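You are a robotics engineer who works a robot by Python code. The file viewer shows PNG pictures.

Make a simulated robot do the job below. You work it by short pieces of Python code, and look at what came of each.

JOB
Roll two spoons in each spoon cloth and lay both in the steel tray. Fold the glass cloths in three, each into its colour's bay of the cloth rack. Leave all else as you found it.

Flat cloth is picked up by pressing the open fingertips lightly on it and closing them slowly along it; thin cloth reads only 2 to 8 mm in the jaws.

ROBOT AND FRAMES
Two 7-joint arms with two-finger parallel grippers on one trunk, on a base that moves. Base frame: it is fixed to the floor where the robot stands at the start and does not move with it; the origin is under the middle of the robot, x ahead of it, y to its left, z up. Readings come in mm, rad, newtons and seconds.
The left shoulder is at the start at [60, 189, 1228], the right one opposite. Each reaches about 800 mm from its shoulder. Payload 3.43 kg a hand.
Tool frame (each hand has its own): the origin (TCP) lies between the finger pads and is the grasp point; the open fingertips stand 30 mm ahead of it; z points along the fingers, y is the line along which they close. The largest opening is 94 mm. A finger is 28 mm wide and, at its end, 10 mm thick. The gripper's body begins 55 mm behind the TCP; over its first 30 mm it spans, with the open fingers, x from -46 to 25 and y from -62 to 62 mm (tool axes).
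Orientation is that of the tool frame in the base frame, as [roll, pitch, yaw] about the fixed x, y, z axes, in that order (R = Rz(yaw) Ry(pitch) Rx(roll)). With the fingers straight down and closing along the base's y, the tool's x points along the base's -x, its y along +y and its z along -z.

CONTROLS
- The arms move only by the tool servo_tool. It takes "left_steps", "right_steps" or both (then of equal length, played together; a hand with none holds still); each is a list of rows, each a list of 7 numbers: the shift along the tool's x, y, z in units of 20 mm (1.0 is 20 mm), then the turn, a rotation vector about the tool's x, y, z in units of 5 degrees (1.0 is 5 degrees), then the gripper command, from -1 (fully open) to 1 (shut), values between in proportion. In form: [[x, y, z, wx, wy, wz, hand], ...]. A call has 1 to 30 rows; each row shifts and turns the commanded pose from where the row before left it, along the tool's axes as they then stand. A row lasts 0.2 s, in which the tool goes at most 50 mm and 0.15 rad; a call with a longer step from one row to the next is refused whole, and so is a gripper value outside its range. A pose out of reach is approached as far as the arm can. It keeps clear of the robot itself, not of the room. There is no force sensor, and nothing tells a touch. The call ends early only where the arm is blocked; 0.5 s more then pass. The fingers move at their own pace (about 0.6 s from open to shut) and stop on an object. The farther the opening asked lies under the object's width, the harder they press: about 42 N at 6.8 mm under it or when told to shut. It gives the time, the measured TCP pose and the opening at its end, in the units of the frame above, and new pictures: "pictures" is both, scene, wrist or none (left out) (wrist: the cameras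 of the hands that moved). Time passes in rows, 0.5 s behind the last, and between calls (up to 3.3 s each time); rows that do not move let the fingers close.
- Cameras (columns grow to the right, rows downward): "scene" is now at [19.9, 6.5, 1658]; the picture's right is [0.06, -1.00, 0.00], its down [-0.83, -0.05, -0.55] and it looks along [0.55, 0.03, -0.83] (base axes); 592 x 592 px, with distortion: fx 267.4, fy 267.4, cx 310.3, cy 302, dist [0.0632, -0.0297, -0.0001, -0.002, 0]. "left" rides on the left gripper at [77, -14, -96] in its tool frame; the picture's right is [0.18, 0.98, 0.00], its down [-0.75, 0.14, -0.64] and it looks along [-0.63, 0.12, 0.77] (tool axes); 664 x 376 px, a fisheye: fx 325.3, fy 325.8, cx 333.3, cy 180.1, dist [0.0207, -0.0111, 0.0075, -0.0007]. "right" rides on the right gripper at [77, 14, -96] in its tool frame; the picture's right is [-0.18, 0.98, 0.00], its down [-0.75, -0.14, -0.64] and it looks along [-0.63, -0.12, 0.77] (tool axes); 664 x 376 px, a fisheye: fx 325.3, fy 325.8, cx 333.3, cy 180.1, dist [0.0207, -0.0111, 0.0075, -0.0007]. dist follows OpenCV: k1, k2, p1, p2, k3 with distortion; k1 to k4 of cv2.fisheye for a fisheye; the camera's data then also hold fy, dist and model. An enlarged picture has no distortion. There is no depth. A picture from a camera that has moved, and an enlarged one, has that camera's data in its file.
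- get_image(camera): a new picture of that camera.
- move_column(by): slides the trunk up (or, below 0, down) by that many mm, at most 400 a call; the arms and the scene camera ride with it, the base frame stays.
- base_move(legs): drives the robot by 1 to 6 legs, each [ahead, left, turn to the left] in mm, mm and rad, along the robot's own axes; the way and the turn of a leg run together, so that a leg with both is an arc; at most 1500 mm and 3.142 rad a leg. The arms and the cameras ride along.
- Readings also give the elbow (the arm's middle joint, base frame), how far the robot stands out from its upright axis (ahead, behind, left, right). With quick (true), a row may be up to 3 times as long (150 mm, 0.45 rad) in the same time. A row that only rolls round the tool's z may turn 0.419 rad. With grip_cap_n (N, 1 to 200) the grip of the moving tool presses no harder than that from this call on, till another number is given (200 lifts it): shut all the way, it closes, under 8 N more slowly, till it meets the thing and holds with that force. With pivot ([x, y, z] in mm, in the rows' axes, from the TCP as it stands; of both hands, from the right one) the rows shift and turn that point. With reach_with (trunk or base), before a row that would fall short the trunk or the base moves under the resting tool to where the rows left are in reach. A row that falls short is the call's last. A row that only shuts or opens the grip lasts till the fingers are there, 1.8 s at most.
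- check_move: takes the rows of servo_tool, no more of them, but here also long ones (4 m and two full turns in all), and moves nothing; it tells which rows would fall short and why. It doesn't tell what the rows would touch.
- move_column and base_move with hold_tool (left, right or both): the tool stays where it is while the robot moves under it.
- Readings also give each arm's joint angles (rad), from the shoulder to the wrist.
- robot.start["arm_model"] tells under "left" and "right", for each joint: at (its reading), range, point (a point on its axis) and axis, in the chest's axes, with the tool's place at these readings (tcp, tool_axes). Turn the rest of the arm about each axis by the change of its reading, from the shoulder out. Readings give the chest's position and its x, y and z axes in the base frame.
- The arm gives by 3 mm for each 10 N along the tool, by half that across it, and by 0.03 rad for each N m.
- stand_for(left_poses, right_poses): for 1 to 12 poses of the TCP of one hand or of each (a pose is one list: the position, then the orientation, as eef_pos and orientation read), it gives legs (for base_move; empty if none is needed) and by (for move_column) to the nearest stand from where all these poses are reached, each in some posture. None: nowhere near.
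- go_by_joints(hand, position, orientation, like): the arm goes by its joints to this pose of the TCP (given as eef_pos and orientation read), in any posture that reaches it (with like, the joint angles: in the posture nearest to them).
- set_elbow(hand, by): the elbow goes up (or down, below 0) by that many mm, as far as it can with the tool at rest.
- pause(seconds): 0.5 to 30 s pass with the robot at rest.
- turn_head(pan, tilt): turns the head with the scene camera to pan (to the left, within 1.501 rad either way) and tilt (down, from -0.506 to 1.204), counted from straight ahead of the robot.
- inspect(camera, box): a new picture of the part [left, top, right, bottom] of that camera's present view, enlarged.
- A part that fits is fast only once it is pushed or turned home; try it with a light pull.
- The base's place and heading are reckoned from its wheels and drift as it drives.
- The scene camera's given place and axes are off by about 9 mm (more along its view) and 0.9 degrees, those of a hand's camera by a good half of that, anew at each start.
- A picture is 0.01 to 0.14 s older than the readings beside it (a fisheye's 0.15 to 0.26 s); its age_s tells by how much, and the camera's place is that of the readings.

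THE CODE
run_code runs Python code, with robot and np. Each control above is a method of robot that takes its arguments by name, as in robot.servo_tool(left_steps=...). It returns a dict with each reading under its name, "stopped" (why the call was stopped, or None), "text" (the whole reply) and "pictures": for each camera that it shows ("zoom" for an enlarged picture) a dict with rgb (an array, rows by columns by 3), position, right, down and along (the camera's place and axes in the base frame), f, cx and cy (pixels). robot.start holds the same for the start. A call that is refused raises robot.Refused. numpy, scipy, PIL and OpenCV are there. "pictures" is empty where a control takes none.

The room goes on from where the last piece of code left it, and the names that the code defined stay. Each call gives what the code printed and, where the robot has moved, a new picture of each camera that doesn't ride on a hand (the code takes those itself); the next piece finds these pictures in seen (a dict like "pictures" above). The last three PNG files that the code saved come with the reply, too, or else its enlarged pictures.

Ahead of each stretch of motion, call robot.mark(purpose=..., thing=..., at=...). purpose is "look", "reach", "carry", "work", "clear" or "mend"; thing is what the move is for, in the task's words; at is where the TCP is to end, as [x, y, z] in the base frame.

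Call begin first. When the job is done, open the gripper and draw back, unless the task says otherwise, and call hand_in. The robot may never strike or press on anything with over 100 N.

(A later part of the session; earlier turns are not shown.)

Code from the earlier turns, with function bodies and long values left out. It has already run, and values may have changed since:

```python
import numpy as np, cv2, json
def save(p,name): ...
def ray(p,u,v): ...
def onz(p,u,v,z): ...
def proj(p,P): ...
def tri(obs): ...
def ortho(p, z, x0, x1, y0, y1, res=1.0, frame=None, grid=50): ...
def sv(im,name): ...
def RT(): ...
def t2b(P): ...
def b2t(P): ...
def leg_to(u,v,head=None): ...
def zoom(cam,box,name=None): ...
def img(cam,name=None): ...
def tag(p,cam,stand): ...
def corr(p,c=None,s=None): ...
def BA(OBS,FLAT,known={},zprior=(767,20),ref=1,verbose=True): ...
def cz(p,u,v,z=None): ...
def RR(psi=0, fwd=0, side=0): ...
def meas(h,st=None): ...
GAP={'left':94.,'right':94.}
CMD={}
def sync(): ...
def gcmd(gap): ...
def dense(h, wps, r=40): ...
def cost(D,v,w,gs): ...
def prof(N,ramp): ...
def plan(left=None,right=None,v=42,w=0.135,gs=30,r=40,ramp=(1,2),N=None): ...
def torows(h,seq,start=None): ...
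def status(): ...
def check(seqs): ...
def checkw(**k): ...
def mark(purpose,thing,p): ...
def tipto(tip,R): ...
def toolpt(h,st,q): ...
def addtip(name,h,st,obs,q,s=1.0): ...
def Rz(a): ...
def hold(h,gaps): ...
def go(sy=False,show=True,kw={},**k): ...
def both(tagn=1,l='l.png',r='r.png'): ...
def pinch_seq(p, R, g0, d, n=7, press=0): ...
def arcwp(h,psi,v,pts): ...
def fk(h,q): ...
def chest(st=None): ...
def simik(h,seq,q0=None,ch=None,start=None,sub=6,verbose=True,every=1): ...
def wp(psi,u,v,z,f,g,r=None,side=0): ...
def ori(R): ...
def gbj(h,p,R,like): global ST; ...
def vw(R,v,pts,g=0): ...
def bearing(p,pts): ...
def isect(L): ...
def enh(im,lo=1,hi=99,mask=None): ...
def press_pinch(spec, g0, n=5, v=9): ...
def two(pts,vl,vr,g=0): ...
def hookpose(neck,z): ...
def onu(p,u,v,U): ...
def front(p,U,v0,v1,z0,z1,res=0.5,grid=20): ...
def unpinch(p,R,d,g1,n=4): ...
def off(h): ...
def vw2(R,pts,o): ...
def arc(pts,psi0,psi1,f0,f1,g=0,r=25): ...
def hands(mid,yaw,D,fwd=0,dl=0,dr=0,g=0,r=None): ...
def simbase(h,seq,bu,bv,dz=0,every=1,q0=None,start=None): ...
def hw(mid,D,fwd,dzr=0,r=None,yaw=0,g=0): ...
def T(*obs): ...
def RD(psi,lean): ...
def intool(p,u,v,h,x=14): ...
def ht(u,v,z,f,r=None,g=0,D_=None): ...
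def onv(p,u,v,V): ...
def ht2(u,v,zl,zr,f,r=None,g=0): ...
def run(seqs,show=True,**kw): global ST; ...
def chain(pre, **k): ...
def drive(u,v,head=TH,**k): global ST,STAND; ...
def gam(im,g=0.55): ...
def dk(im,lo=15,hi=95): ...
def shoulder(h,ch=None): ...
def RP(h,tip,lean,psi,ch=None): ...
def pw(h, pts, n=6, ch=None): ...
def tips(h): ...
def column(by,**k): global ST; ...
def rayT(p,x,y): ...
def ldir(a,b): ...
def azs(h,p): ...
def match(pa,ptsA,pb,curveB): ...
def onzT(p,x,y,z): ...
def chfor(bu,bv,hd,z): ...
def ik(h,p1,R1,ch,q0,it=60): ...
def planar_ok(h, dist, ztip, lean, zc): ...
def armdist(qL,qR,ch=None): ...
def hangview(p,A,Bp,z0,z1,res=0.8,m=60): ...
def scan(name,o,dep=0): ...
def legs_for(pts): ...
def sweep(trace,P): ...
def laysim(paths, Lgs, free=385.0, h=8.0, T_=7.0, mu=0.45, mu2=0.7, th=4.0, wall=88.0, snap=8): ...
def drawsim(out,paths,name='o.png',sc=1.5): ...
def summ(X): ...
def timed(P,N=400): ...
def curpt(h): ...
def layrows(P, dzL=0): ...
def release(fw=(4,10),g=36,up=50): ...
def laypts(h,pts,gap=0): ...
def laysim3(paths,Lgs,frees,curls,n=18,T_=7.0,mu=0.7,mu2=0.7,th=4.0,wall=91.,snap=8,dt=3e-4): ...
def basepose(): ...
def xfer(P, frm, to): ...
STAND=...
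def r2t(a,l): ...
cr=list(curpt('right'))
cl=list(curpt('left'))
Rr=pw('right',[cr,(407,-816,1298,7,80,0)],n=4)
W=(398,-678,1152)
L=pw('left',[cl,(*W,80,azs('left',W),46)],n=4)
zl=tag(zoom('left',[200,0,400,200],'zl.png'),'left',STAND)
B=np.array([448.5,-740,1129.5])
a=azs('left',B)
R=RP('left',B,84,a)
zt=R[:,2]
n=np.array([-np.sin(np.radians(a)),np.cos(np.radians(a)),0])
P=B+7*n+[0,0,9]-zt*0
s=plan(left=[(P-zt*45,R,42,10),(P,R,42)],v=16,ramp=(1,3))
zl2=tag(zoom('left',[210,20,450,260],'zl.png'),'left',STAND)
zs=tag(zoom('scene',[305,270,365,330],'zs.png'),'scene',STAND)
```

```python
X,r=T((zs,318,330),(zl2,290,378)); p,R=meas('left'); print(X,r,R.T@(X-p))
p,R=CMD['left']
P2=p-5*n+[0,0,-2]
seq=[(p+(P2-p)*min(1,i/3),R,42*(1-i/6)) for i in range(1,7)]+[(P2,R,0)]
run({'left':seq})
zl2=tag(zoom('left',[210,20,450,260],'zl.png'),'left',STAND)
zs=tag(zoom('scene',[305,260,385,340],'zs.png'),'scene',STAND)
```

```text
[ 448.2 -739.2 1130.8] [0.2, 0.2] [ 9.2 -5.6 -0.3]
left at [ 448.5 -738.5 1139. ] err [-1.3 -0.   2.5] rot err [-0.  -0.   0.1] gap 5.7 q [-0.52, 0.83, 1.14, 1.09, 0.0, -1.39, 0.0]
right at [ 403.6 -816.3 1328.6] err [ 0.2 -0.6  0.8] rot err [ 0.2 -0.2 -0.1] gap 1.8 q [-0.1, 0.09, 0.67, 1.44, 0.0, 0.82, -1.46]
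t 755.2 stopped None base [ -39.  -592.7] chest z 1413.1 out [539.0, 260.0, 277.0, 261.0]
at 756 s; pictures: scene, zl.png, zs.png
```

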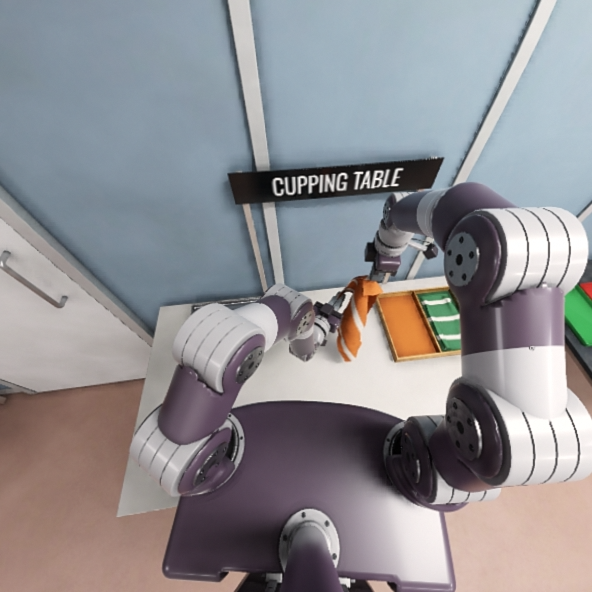

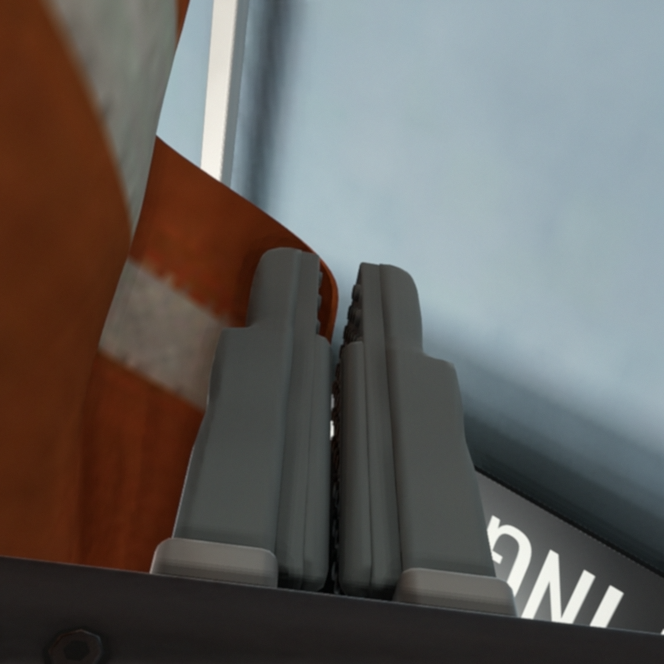

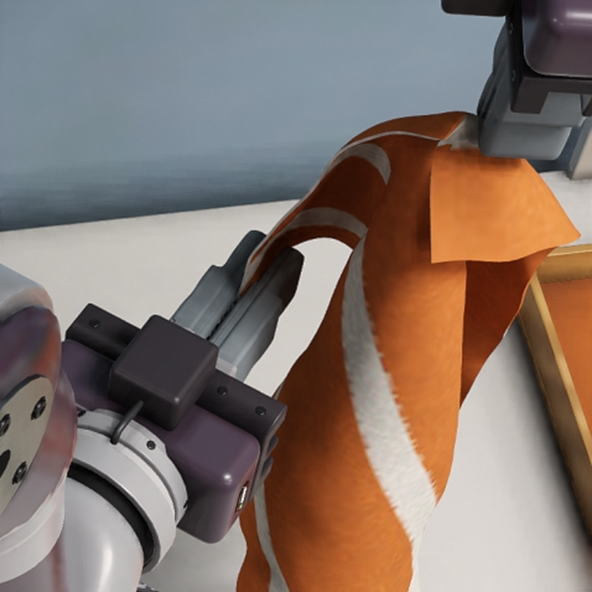

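```python
ST=robot.pause(seconds=0.5); print(ST['left_finger_gap'],ST['right_finger_gap'])
zl2=tag(zoom('left',[270,70,390,190],'zl.png'),'left',STAND)
```

```text
6.2 1.8
at 760 s; pictures: scene, zl.png
```

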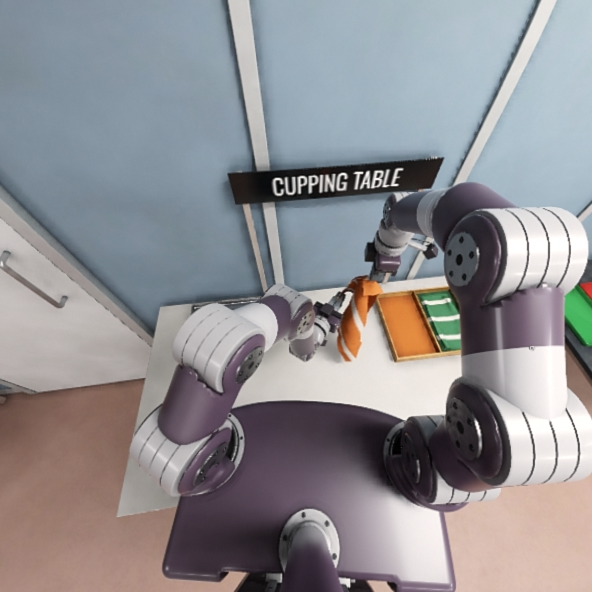

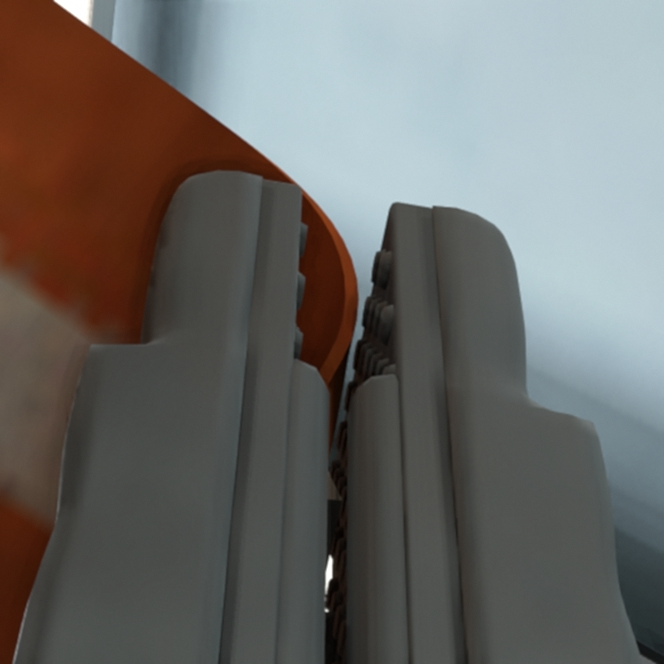

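```python
bp=np.array(basepose()); hd=bp[2]
EL=np.r_[r2t(602,295),1280]; ER=np.r_[r2t(602-224*np.cos(np.radians(46)),295-224*np.sin(np.radians(46))),1280]; print(EL,ER)
cl=list(curpt('left')); cr=list(curpt('right')); cl[5]=cr[5]=0; print(np.round(cl,1),np.round(cr,1))
L=pw('left',[cl,(*EL,17,-134+hd,0)],n=14)
Rr=pw('right',[cr,(*ER,10,46+hd,0)],n=14)
s=plan(left=L,right=Rr,N=28,ramp=(3,5))
qL=simik('left',s['left'],every=4); qR=simik('right',s['right'],every=7); print(armdist(qL,qR))
print([round(float(np.linalg.norm(a[0]+a[1][:,2]*15-b[0]-b[1][:,2]*30))) for a,b in zip(s['left'],s['right'])])
check(s)
```

```text
[ 603.6 -401.9 1280. ] [ 423.4 -534.9 1280. ]
[ 472.9 -757.3 1133.4   84.   -38.9    0. ] [ 407. -816. 1298.    7.   80.    0.]
l 0 [451.0, -735.0, 1138.0] [-0.5, 0.82, 1.14, 1.1, -0.01, -1.38, -0.02] 
l 4 [466.0, -694.0, 1160.0] [-0.42, 0.61, 1.15, 1.29, -0.0, -1.22, -0.33] 
l 8 [486.0, -643.0, 1188.0] [-0.31, 0.41, 1.09, 1.47, -0.0, -0.96, -0.72] 
l 12 [509.0, -590.0, 1217.0] [-0.19, 0.28, 0.97, 1.58, -0.01, -0.63, -1.13] 
l 16 [534.0, -534.0, 1246.0] [-0.07, 0.24, 0.82, 1.57, -0.02, -0.23, -1.55] 
l 20 [561.0, -474.0, 1275.0] [0.06, 0.78, -0.27, 2.0, 0.03, 0.09, -2.05] 
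l 24 [587.0, -418.0, 1301.0] [0.17, 0.87, -0.34, 1.72, 0.01, 0.55, -2.43] 
l 27 [595.0, -402.0, 1309.0] [0.2, 0.91, -0.36, 1.61, 0.0, 0.68, -2.54] 
r 0 [404.0, -813.0, 1328.0] [-0.11, 0.1, 0.67, 1.43, -0.0, 0.82, -1.44] 
r 7 [407.0, -740.0, 1323.0] [-0.29, 0.12, 0.67, 1.42, -0.0, 0.8, -1.07] 
r 14 [412.0, -659.0, 1318.0] [-0.47, 0.19, 0.65, 1.35, -0.0, 0.8, -0.67] 
r 21 [417.0, -578.0, 1312.0] [-0.63, 0.32, 0.6, 1.22, -0.0, 0.83, -0.28] 
r 27 [419.0, -538.0, 1310.0] [-0.7, 0.41, 0.57, 1.14, -0.0, 0.86, -0.1] 
[210. 207. 202. 195. 188. 180. 172. 164. 156. 149. 142. 136. 131. 127. 126. 126. 130. 134. 138. 143. 147. 151. 155. 159. 163. 165. 166. 167.]
[184, 182, 179, 175, 171, 168, 165, 163, 161, 160, 159, 159, 159, 160, 162, 165, 168, 172, 177, 182, 188, 194, 201, 208, 213, 217, 219, 221]
28 rows: every row is in reach
at 760 s; pictures: scene
```

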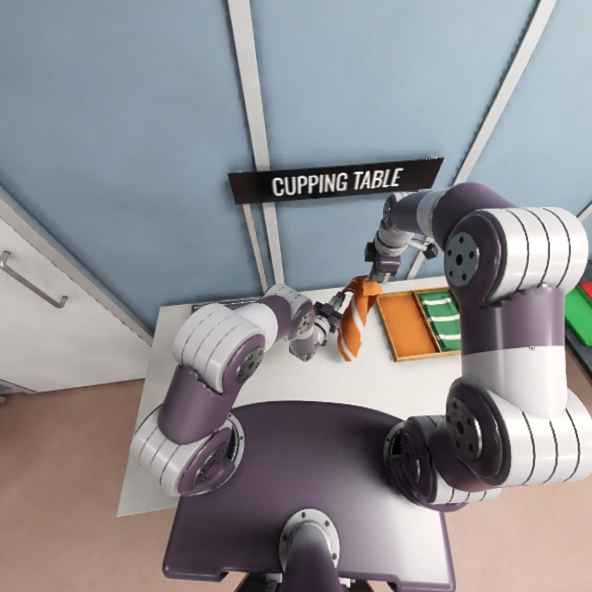

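```python
def spreadseq(N=28,lag=0.13,bow=28):
    wt=prof(N,(3,5)); F=np.cumsum(wt)/wt.sum(); out={'left':[],'right':[]}
    for f in F:
        fl=min(1,f+0.12*np.sin(np.pi*f)); x=np.array(cl)*(1-f)+np.array([*EL,17,-134+hd,0])*f; x[3]=cl[3]+(17-cl[3])*fl
        R=RP('left',x[:3],x[3],x[4]); out['left'].append((tipto(x[:3],R),R,0))
        g=f-lag*np.sin(np.pi*f); x=np.array(cr)*(1-g)+np.array([*ER,10,46+hd,0])*g; x[0]-=bow*np.sin(np.pi*f)
        R=RP('right',x[:3],x[3],x[4]); out['right'].append((tipto(x[:3],R),R,0))
    return out
s=spreadseq(lag=0.11,bow=15)
qL=simik('left',s['left'],verbose=False); qR=simik('right',s['right'],verbose=False); print(armdist(qL,qR))
print([round(float(np.linalg.norm(a[0]+a[1][:,2]*15-b[0]-b[1][:,2]*30))) for a,b in zip(s['left'],s['right'])])
rows=np.array(torows('left',s['left'])); print(np.linalg.norm(rows[:,:3],axis=1).max()*20,np.radians(np.linalg.norm(rows[:,3:6],axis=1).max()*5))
check(s)
```

```text
[210. 208. 204. 199. 193. 188. 183. 178. 174. 170. 168. 166. 166. 167. 169. 172. 173. 175. 175. 175. 173. 171. 170. 169. 169. 168. 167. 167.]
[184, 183, 182, 182, 182, 182, 184, 185, 187, 190, 192, 194, 197, 199, 202, 204, 206, 208, 209, 211, 213, 214, 216, 218, 219, 220, 221, 221]
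17.035517720010002 0.12159948873518654
28 rows: every row is in reach
at 760 s; pictures: scene
```

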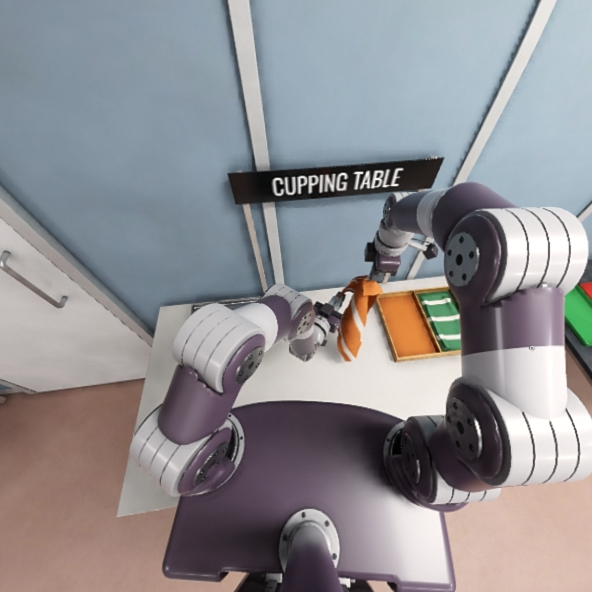

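```python
mark('work','orange glass cloth',s['left'][-1][0])
run(s)
ST=robot.pause(seconds=0.8)
pl=tag(img('left'),'left',STAND); pr=tag(img('right'),'right',STAND); sv(np.hstack([pl['rgb'],pr['rgb']]),'r.png')
zs=tag(zoom('scene',[190,215,330,355],'zs.png'),'scene',STAND)
```

```text
left at [ 593.8 -401.6 1310. ] err [-1.   0.6  1.3] rot err [-0.1 -0.1 -0.1] gap 5.7 q [0.19, 0.55, 0.36, 1.21, -0.0, 0.72, -2.53]
right at [ 418.7 -537.1 1310.5] err [-0.2  0.4  1. ] rot err [-0.  -0.2 -0.1] gap 1.8 q [-0.7, 0.39, 0.56, 1.17, -0.0, 0.84, -0.1]
t 766.9 stopped None base [ -39.  -592.7] chest z 1414.3 out [626.0, 260.0, 379.0, 280.0]
at 768 s; pictures: scene, r.png, zs.png
```

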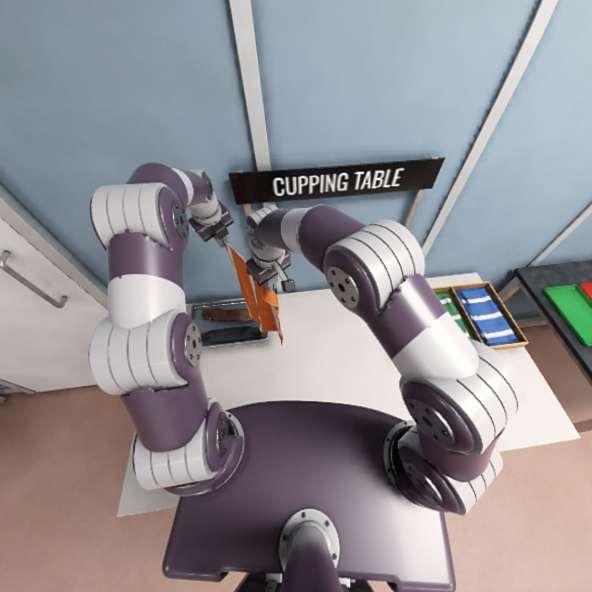

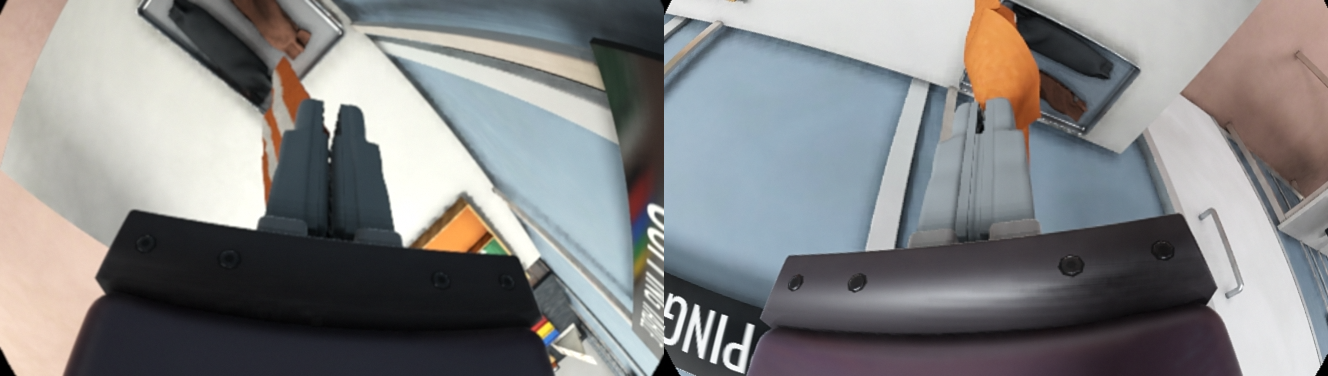

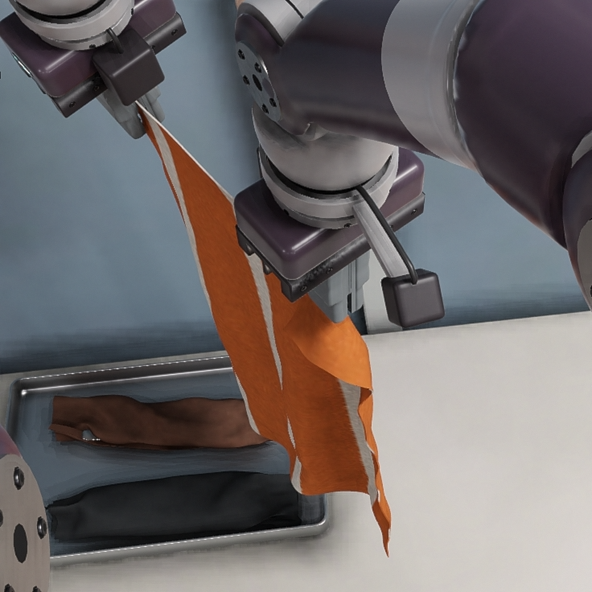

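```python
zs=tag(zoom('scene',[215,235,330,350],'zs.png'),'scene',STAND)
zl=tag(zoom('left',[200,35,400,235],'zl.png'),'left',STAND)
zr=tag(zoom('right',[240,0,420,180],'zr.png'),'right',STAND)
print(tips('left'),tips('right'))
```

```text
[ 603.6 -401.9 1280. ] [ 423.4 -534.9 1280. ]
at 772 s; pictures: zs.png, zl.png, zr.png
```

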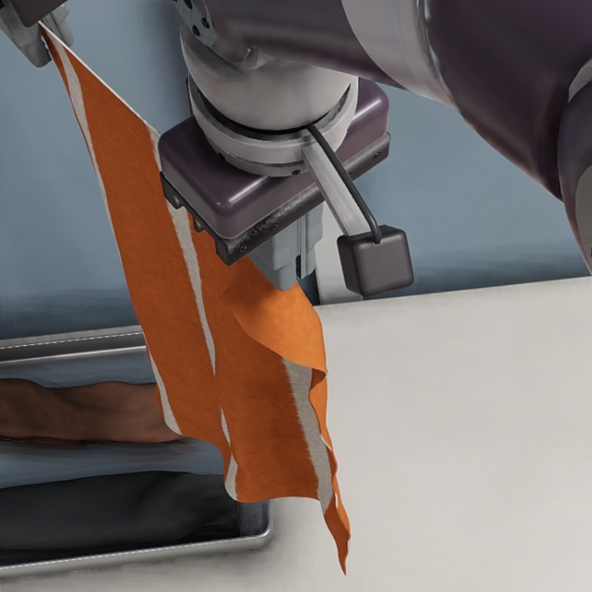

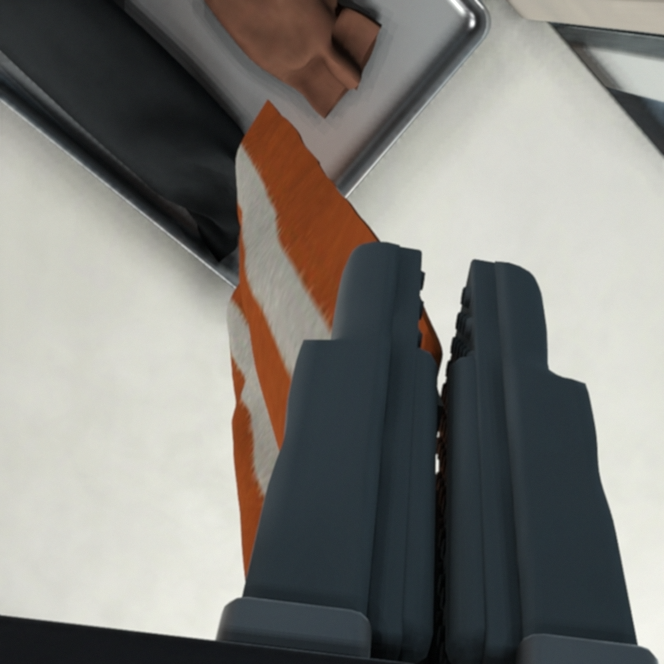

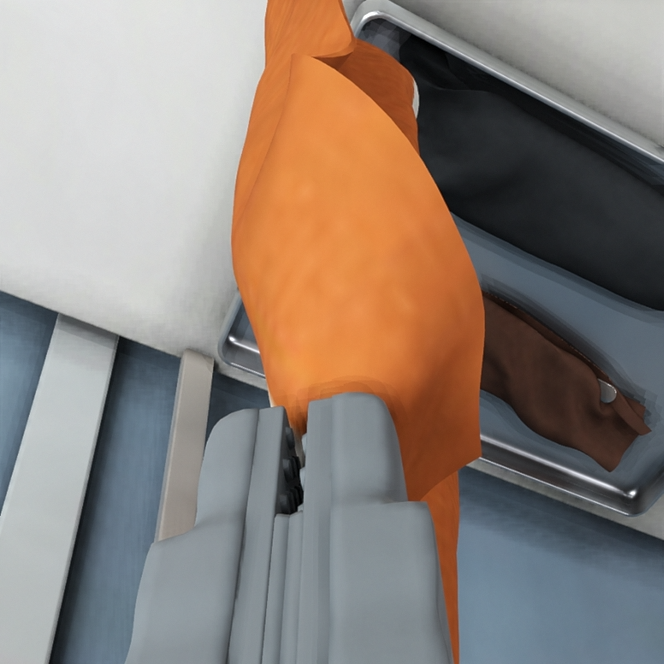

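```python
print('D',T((zs,150,375),(zl,268,100)),[ (xy,T((zs,*xy),(zl,268,100))) for xy in ((146,345),(153,385),(158,400))])
print('s1',T((zs,166,425),(zl,238,148)),T((zs,181,436),(zl,238,205)))
print('s2',T((zs,224,482),(zl,229,310)),T((zs,237,501),(zl,232,355)))
A=tips('left'); Bq=tips('right'); e=(A-Bq)[:2]; e/=np.linalg.norm(e); nn=np.array([-e[1],e[0]])
for x,y in ((166,425),(183,437),(210,442),(222,455),(224,482),(237,501),(260,500),(290,496),(318,499),(326,525),(338,552),(345,574)):
    X=onzT(zs,x,y,893); print((x,y),np.round((X[:2]-Bq[:2])@e),np.round((X[:2]-Bq[:2])@nn))
print('K1',T((zs,224,297),(zr,481,456)),'fold',T((zs,327,372),(zr,296,56)))
```

```text
D (array([ 594.9, -396.9,  927.7]), [0.4, 0.4]) [((146, 345), (array([ 598.1, -397. ,  963.2]), [3.3, 3.3])), ((153, 385), (array([ 593.9, -397.5,  914.6]), [1.2, 1.2])), ((158, 400), (array([ 592.5, -398.7,  894.2]), [2.1, 2.1]))]
s1 (array([ 565.8, -404.3,  896.8]), [0.2, 0.2]) (array([ 546. , -419.7,  911.5]), [1.0, 1.0])
s2 (array([ 501.4, -452.2,  911.1]), [0.0, 0.0]) (array([ 483.1, -465.4,  915.4]), [3.2, 3.2])
(166, 425) 194.0 20.0
(183, 437) 176.0 16.0
(210, 442) 158.0 3.0
(222, 455) 142.0 3.0
(224, 482) 121.0 17.0
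(237, 501) 101.0 19.0
(260, 500) 90.0 5.0
(290, 496) 77.0 -14.0
(318, 499) 60.0 -29.0
(326, 525) 38.0 -19.0
(338, 552) 14.0 -12.0
(345, 574) -3.0 -4.0
K1 (array([ 429.2, -500.8, 1250. ]), [0.8, 0.8]) fold (array([ 392.2, -552.9, 1225.2]), [0.3, 0.3])
at 772 s; pictures: none, as the robot has not moved
```

```python
e3=np.r_[e,0]
pR_,RR_=CMD['right']
run({'right':[(pR_-e3*k,RR_,0) for k in (3,6,8,9)]})
ST=robot.pause(seconds=0.6)
zs=tag(zoom('scene',[215,235,330,350],'zs.png'),'scene',STAND)
zl=tag(zoom('left',[200,35,400,235],'zl.png'),'left',STAND)
zr=tag(zoom('right',[240,0,420,180],'zr.png'),'right',STAND)
```

```text
left at [ 591.8 -402.2 1310.9] err [-3.  -0.   2.2] rot err [-0.1  0.  -0.2] gap 6.0 q [0.19, 0.55, 0.36, 1.21, -0.0, 0.72, -2.53]
right at [ 413.6 -541.7 1311.1] err [1.9 1.2 1.6] rot err [ 0.3 -0.6  0.1] gap 1.8 q [-0.7, 0.35, 0.58, 1.21, -0.0, 0.82, -0.1]
t 774.2 stopped None base [ -39.  -592.7] chest z 1414.3 out [625.0, 260.0, 378.0, 280.0]
at 776 s; pictures: scene, zs.png, zl.png, zr.png
```

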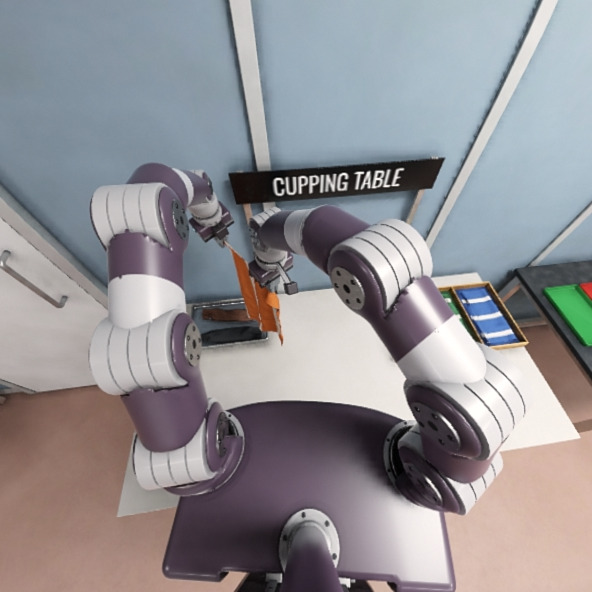

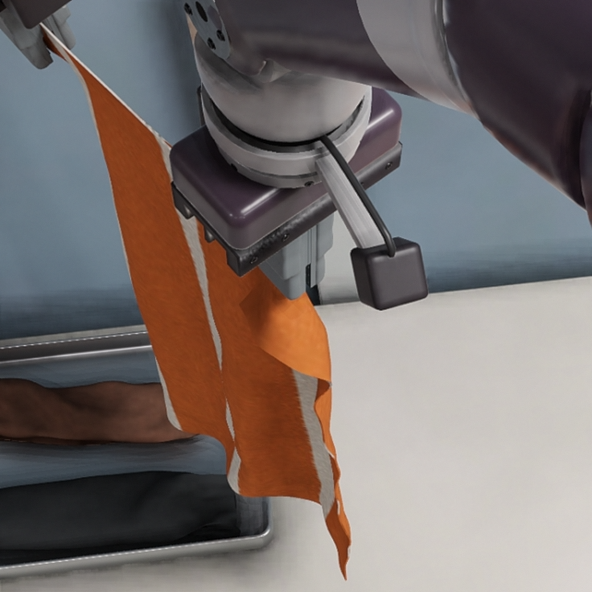

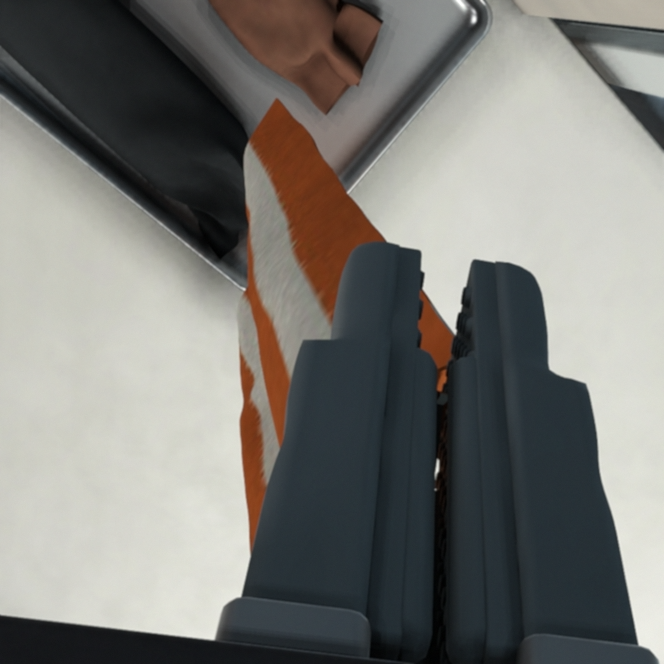

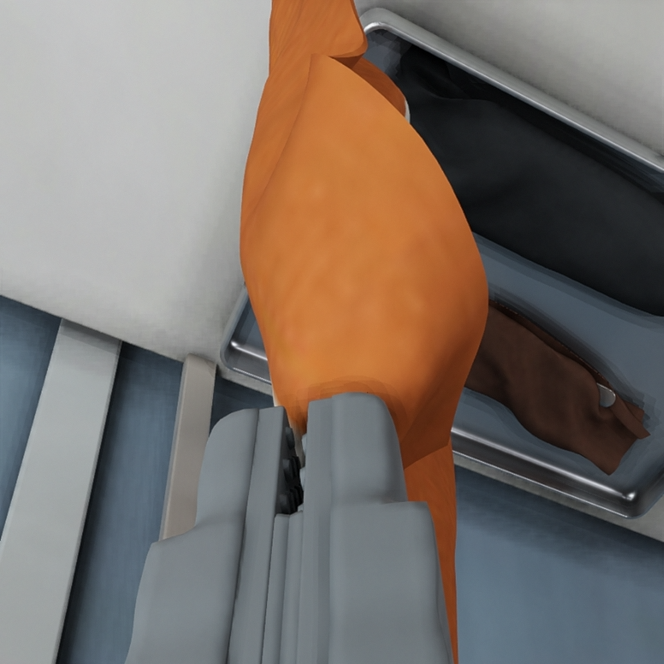

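```python
pR_,RR_=CMD['right']
run({'right':[(pR_+e3*k,RR_,0) for k in (3,6)]})
legs,tr_=legs_for([(-68,-715,-28),(-55,-835,-46)]); print(np.round(legs,3))
camL=b2t(corr(zl)['position']); print('camera max u',sweep(tr_,camL)[:,0].max(),'column',max(u-145*np.cos(h)+130*abs(np.sin(h)) for u,v,h in tr_))
mark('carry','orange glass cloth',[*sweep(tr_,CMD['left'][0])[-1],1309])
t0=ST['time_s']; ST=robot.base_move(legs=legs); STAND+=1; print(ST['stopped'],ST['time_s']-t0)
ST=robot.pause(seconds=1.0); sync(); status(); print(basepose(),tips('left'),tips('right'))
pl=tag(img('left'),'left',STAND); pr=tag(img('right'),'right',STAND); sv(np.hstack([pl['rgb'],pr['rgb']]),'r.png')
zs=tag(zoom('scene',[170,230,340,400],'zs.png'),'scene',STAND)
sv(np.hstack([gam(ortho(corr(p),835,280,720,-1300,-900,res=0.8,frame=t2b),0.7) for p in (zs,pl,pr)]),'o.png')
```

```text
left at [ 593.2 -401.7 1310.1] err [-1.6  0.4  1.4] rot err [-0.1 -0.  -0.1] gap 6.0 q [0.19, 0.55, 0.36, 1.21, -0.0, 0.72, -2.53]
right at [ 417.8 -539.5 1311.2] err [ 1.3 -0.1  1.7] rot err [ 0.1 -0.4 -0. ] gap 1.7 q [-0.7, 0.38, 0.56, 1.19, -0.0, 0.83, -0.1]
t 779.8 stopped None base [ -39.  -592.7] chest z 1414.3 out [626.0, 260.0, 379.0, 280.0]
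[[  12.  -125.6   -0.3]
 [  82.9  -88.4   -0.3]]
camera max u 640.7010208205204 column -62.21115602067515
None 3.1000000000000227
left at [  566.5 -1058.7  1309. ] err [0. 0. 0.] rot err [0. 0. 0.] gap 5.7 q [0.19, 0.55, 0.36, 1.21, 0.0, 0.72, -2.53]
right at [  343.2 -1064.3  1309.5] err [0. 0. 0.] rot err [0. 0. 0.] gap 1.7 q [-0.7, 0.38, 0.56, 1.18, -0.0, 0.84, -0.1]
t 783.9 stopped None base [ -57.3 -832.2] chest z 1414.4 out [625.0, 262.0, 379.0, 279.0]
(np.float64(-57.30722178546294), np.float64(-832.1755417766325), np.float64(-45.89391938997894)) [  573.7 -1063.9  1280.3] [  348.5 -1065.   1280. ]
at 784 s; pictures: scene, r.png, zs.png, o.png
```

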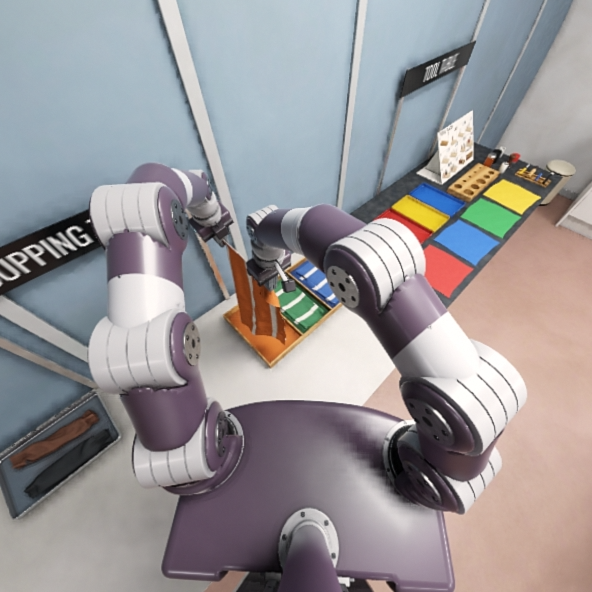

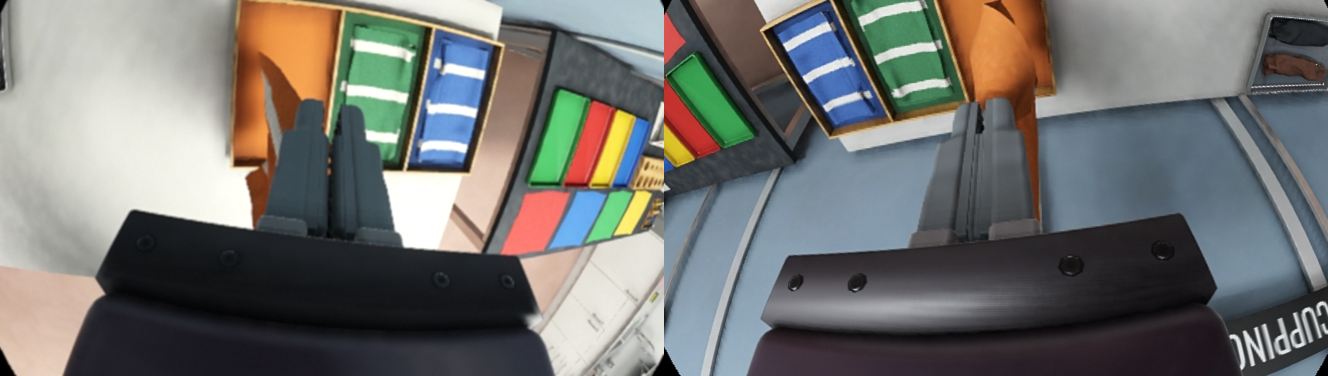

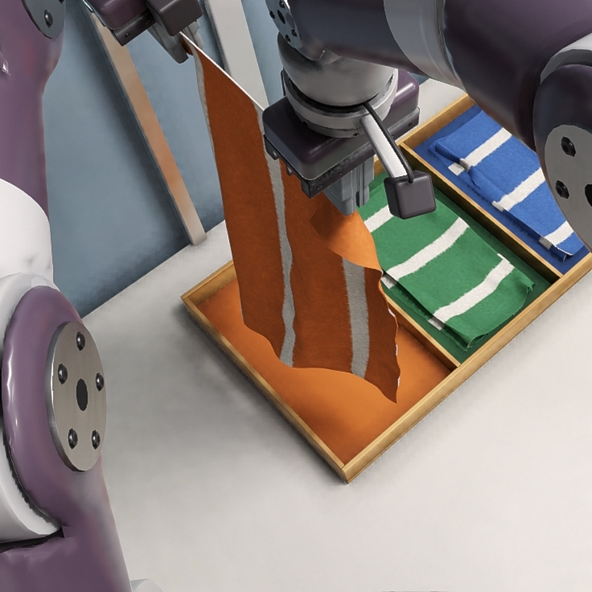

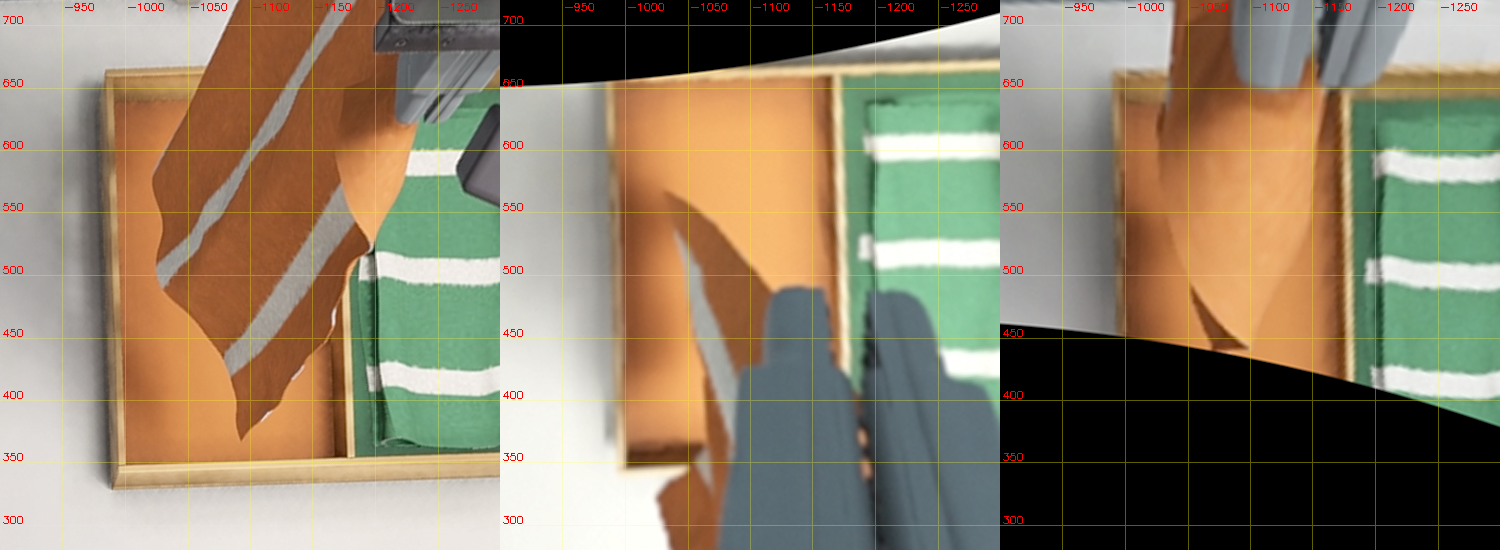

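```python
z1=tag(zoom('scene',[205,222,255,272],'z1.png'),'scene',STAND)
zs=tag(zoom('scene',[215,265,305,355],'zs.png'),'scene',STAND)
zl=tag(zoom('left',[190,30,400,240],'zl.png'),'left',STAND)
```

```text
at 788 s; pictures: z1.png, zs.png, zl.png
```

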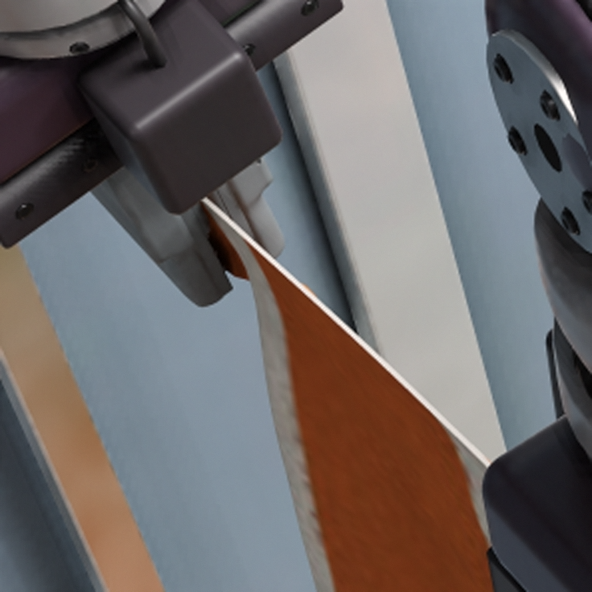

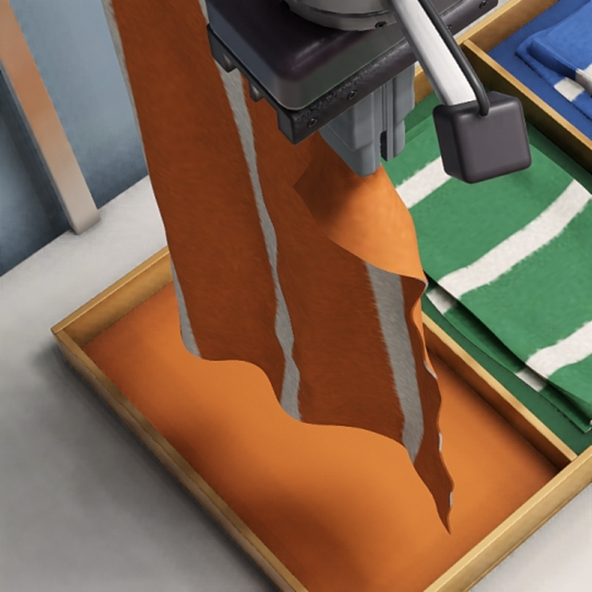

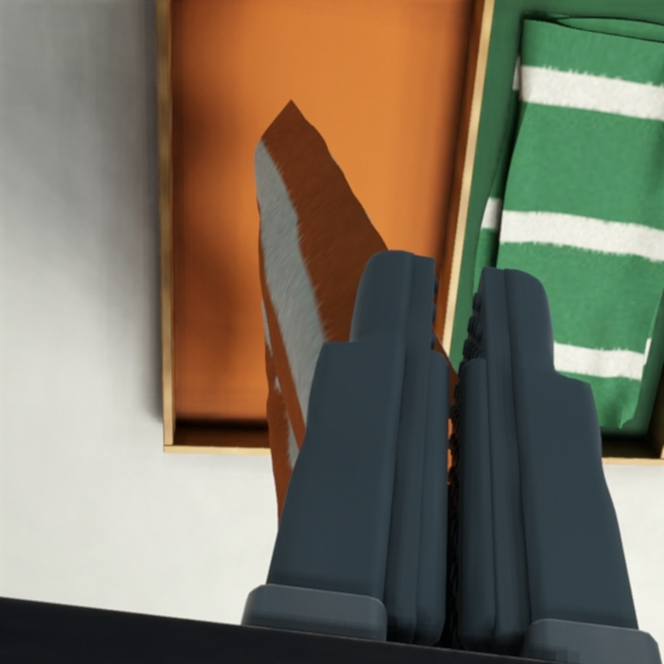

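```python
BAY=dict(vc=-1084,uL=624,uR=398.5,zf=807,dv=3,lL=27,lR=14,sg=1)
GAP['left']=GAP['right']=0
cl=list(curpt('left')); cl[4]%=360; cr=list(curpt('right')); print(np.round(cl,1),np.round(cr,1))
L=pw('left',[cl]+laypts('left',[(-58,472)]),n=6); Rr=pw('right',[cr]+laypts('right',[(-58,472)]),n=6)
s=plan(left=L,right=Rr,v=12,w=0.06,ramp=(3,4))
qL=simik('left',s['left'],every=30); qR=simik('right',s['right'],every=30); print(armdist(qL,qR).min())
mark('carry','orange glass cloth',s['left'][-1][0]-[0,0,70])
if run(s):
    column(-70)
    ST=robot.pause(seconds=1.5)
    print(tips('left'),tips('right'))
    zs=tag(zoom('scene',[222,265,312,355]),'scene',STAND); sv(gam(zs['rgb'],0.8),'zs.png')
    zl=tag(zoom('left',[150,30,370,250]),'left',STAND); sv(gam(zl['rgb'],0.8),'zl.png')
```

```text
[  573.7 -1063.9  1280.3    17.2   180.      0. ] [  348.5 -1065.   1280.     10.2    -0.1     0. ]
l 0 [568.0, -1061.0, 1309.0] [0.19, 0.57, 0.36, 1.19, 0.01, 0.72, -2.54] 
l 11 [613.0, -1131.0, 1306.0] [0.14, 0.8, 0.27, 0.95, -0.0, 0.66, -2.48] 
r 0 [345.0, -1067.0, 1309.0] [-0.69, 0.4, 0.56, 1.16, -0.0, 0.84, -0.11] 
r 11 [391.0, -1143.0, 1308.0] [-0.56, 0.62, 0.45, 0.94, -0.0, 0.89, -0.24] 
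167.0
left at [  615.2 -1129.4  1304.9] err [ 1.9  1.2 -0.8] rot err [0.  0.2 0. ] gap 5.6 q [0.14, 0.78, 0.28, 0.96, 0.0, 0.65, -2.49]
right at [  392.3 -1143.1  1309.1] err [0.8 0.2 1. ] rot err [0.  0.2 0.2] gap 1.7 q [-0.56, 0.6, 0.45, 0.96, -0.0, 0.89, -0.24]
t 791.1 stopped None base [ -57.4 -832.1] chest z 1413.9 out [706.0, 262.0, 363.0, 278.0]
left at [  611.9 -1127.3  1236.1] err [0. 0. 0.] rot err [0. 0. 0.] gap 5.7 q [0.14, 0.77, 0.28, 0.96, 0.0, 0.65, -2.48]
right at [  390.7 -1142.6  1240.8] err [0. 0. 0.] rot err [0. 0. 0.] gap 1.7 q [-0.56, 0.6, 0.45, 0.96, -0.0, 0.88, -0.24]
t 792.5 stopped None base [ -57.3 -832.2] chest z 1343.5 out [705.0, 262.0, 362.0, 278.0]
[  622.5 -1135.6  1209.3] [  397.7 -1144.3  1211.7]
at 794 s; pictures: scene, zs.png, zl.png
```

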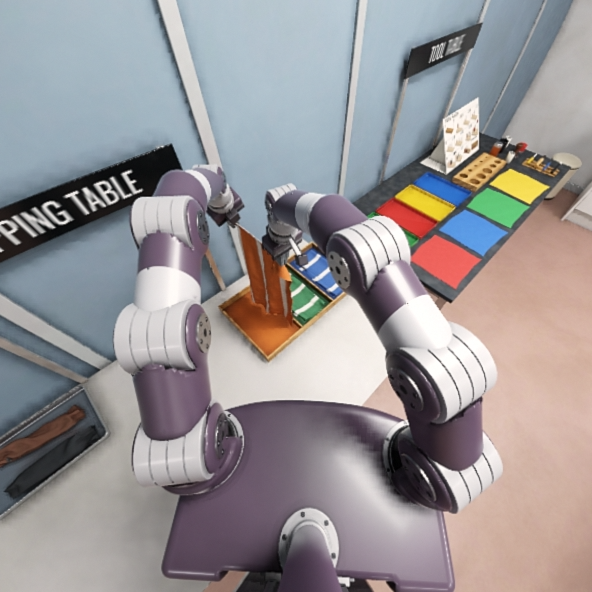

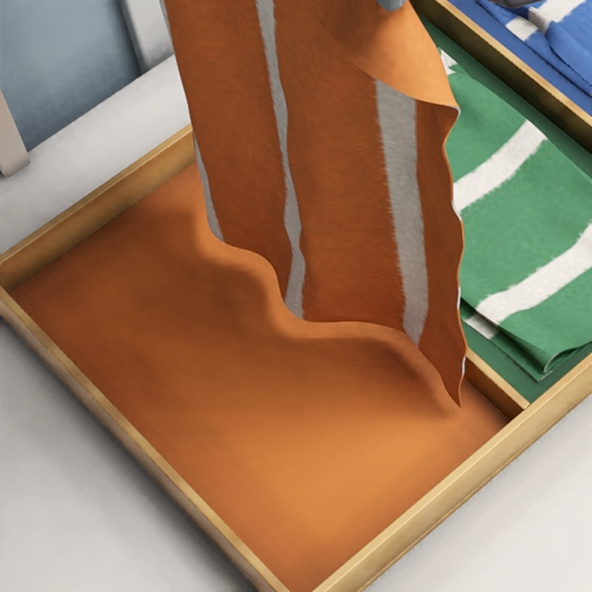

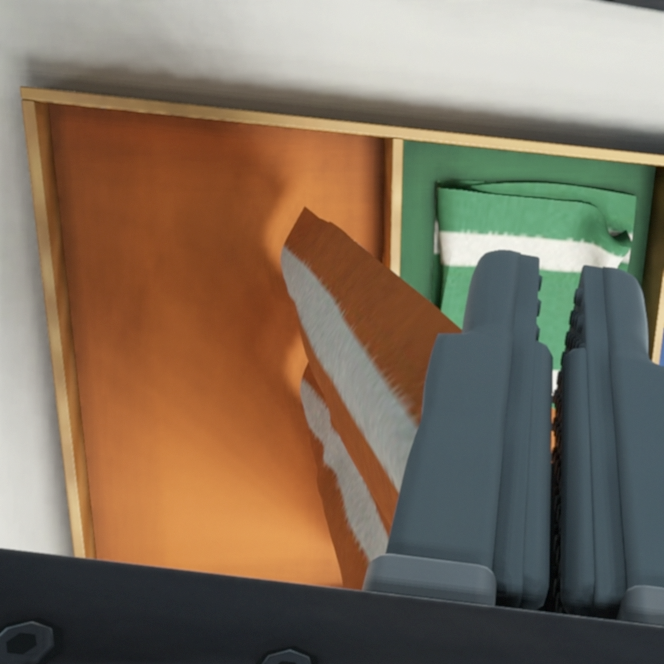

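```python
print('s1',T((zs,208,222),(zl,284,246)),T((zs,224,242),(zl,285,285)))
print('s2',T((zs,284,300),(zl,302,385)),T((zs,303,321),(zl,304,412)))
for z in (822,832):
    print(z,[(np.round(X[0]),np.round(X[1]-BAY['vc'])) for X in (onzT(zs,x,y,z) for x,y in ((208,222),(224,242),(258,252),(284,300),(303,321),(350,322),(402,331),(418,345),(461,407)))])
o,d=rayT(zl,304,207); print('D',[np.round(o+d*(z-o[2])/d[2]) for z in (815,825)])
print('walls',cz(zl,393,138,835),cz(zl,36,101,835),cz(zs,522,409,835))
```

```text
s1 (array([  593.7, -1112.7,   841. ]), [3.1, 3.1]) (array([  572.6, -1112. ,   842.8]), [1.6, 1.6])
s2 (array([  513.6, -1118.8,   838.3]), [2.3, 2.3]) (array([  495.4, -1120. ,   834.2]), [2.9, 2.9])
822 [(np.float64(605.0), np.float64(-37.0)), (np.float64(585.0), np.float64(-35.0)), (np.float64(564.0), np.float64(-47.0)), (np.float64(523.0), np.float64(-37.0)), (np.float64(503.0), np.float64(-37.0)), (np.float64(482.0), np.float64(-58.0)), (np.float64(454.0), np.float64(-79.0)), (np.float64(440.0), np.float64(-80.0)), (np.float64(388.0), np.float64(-71.0))]
832 [(np.float64(599.0), np.float64(-34.0)), (np.float64(579.0), np.float64(-33.0)), (np.float64(558.0), np.float64(-44.0)), (np.float64(518.0), np.float64(-34.0)), (np.float64(497.0), np.float64(-34.0)), (np.float64(477.0), np.float64(-55.0)), (np.float64(449.0), np.float64(-75.0)), (np.float64(435.0), np.float64(-76.0)), (np.float64(383.0), np.float64(-68.0))]
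D [array([  615., -1122.,   815.]), array([  616., -1121.,   825.])]
walls [  659.6 -1168.5   835. ] [ 654.4 -992.1  835. ] [  355.7 -1177.3   835. ]
at 794 s; pictures: none, as the robot has not moved
```

```python
def layrows2(P):
    # P rows: (xR,xL,z,dt,leanL,leanR)
    P=np.array(P,float); t=np.cumsum(P[:,3]); n=int(np.ceil(t[-1]/0.2-1e-6)); ts=np.arange(1,n+1)*t[-1]/n; out={}
    for h,kx in (('left',1),('right',0)):
        Q=np.stack([np.interp(ts,t,P[:,k]) for k in (kx,2,4,5)],1); rows=[]
        for u,v,z,lean,psi,g in laypts(h,Q):
            R=RP(h,(u,v,z),lean,psi); rows.append((tipto((u,v,z),R),R,0))
        out[h]=rows
    return out
s=layrows2([(-57,-55,403,0,27,14),(-60,-84,396,1.0,27,14),(-60,-85,392,0.4,27,14),(-59,-84,379,0.6,27,14),(-32,-50,376,0.8,27,13),(-4,-10,369,1.0,27,13),(10,10,353,0.6,27,12),(19,19,333,0.4,27,12),(22,22,328,0.2,27,12)])
print(len(s['left']))
mark('work','orange glass cloth',s['left'][-1][0])
run(s)
zs=tag(zoom('scene',[210,258,315,363]),'scene',STAND); sv(gam(zs['rgb'],0.8),'zs.png')
pl=tag(img('left'),'left',STAND); pr=tag(img('right'),'right',STAND); sv(np.hstack([gam(pl['rgb'],0.8),gam(pr['rgb'],0.8)]),'r.png')
sv(np.hstack([gam(ortho(corr(p),809,330,690,-1204,-964,res=0.6,frame=t2b),0.8) for p in (zs,pl,pr)]),'o.png')
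```

```text
25
left at [  614.3 -1053.   1162.7] err [ 1.9 -1.2  1. ] rot err [ 0.1 -0.4  0.1] gap 5.7 q [0.25, 0.68, 0.46, 1.17, -0.02, 0.36, -2.57]
right at [  392.7 -1064.7  1162.5] err [ 0.4 -0.4 -1.8] rot err [0.1 0.1 0. ] gap 1.7 q [-0.7, 0.67, 0.52, 0.99, 0.0, 0.74, -0.1]
t 800.2 stopped None base [ -57.4 -832.1] chest z 1343.5 out [651.0, 262.0, 408.0, 280.0]
at 801 s; pictures: scene, zs.png, r.png, o.png
```

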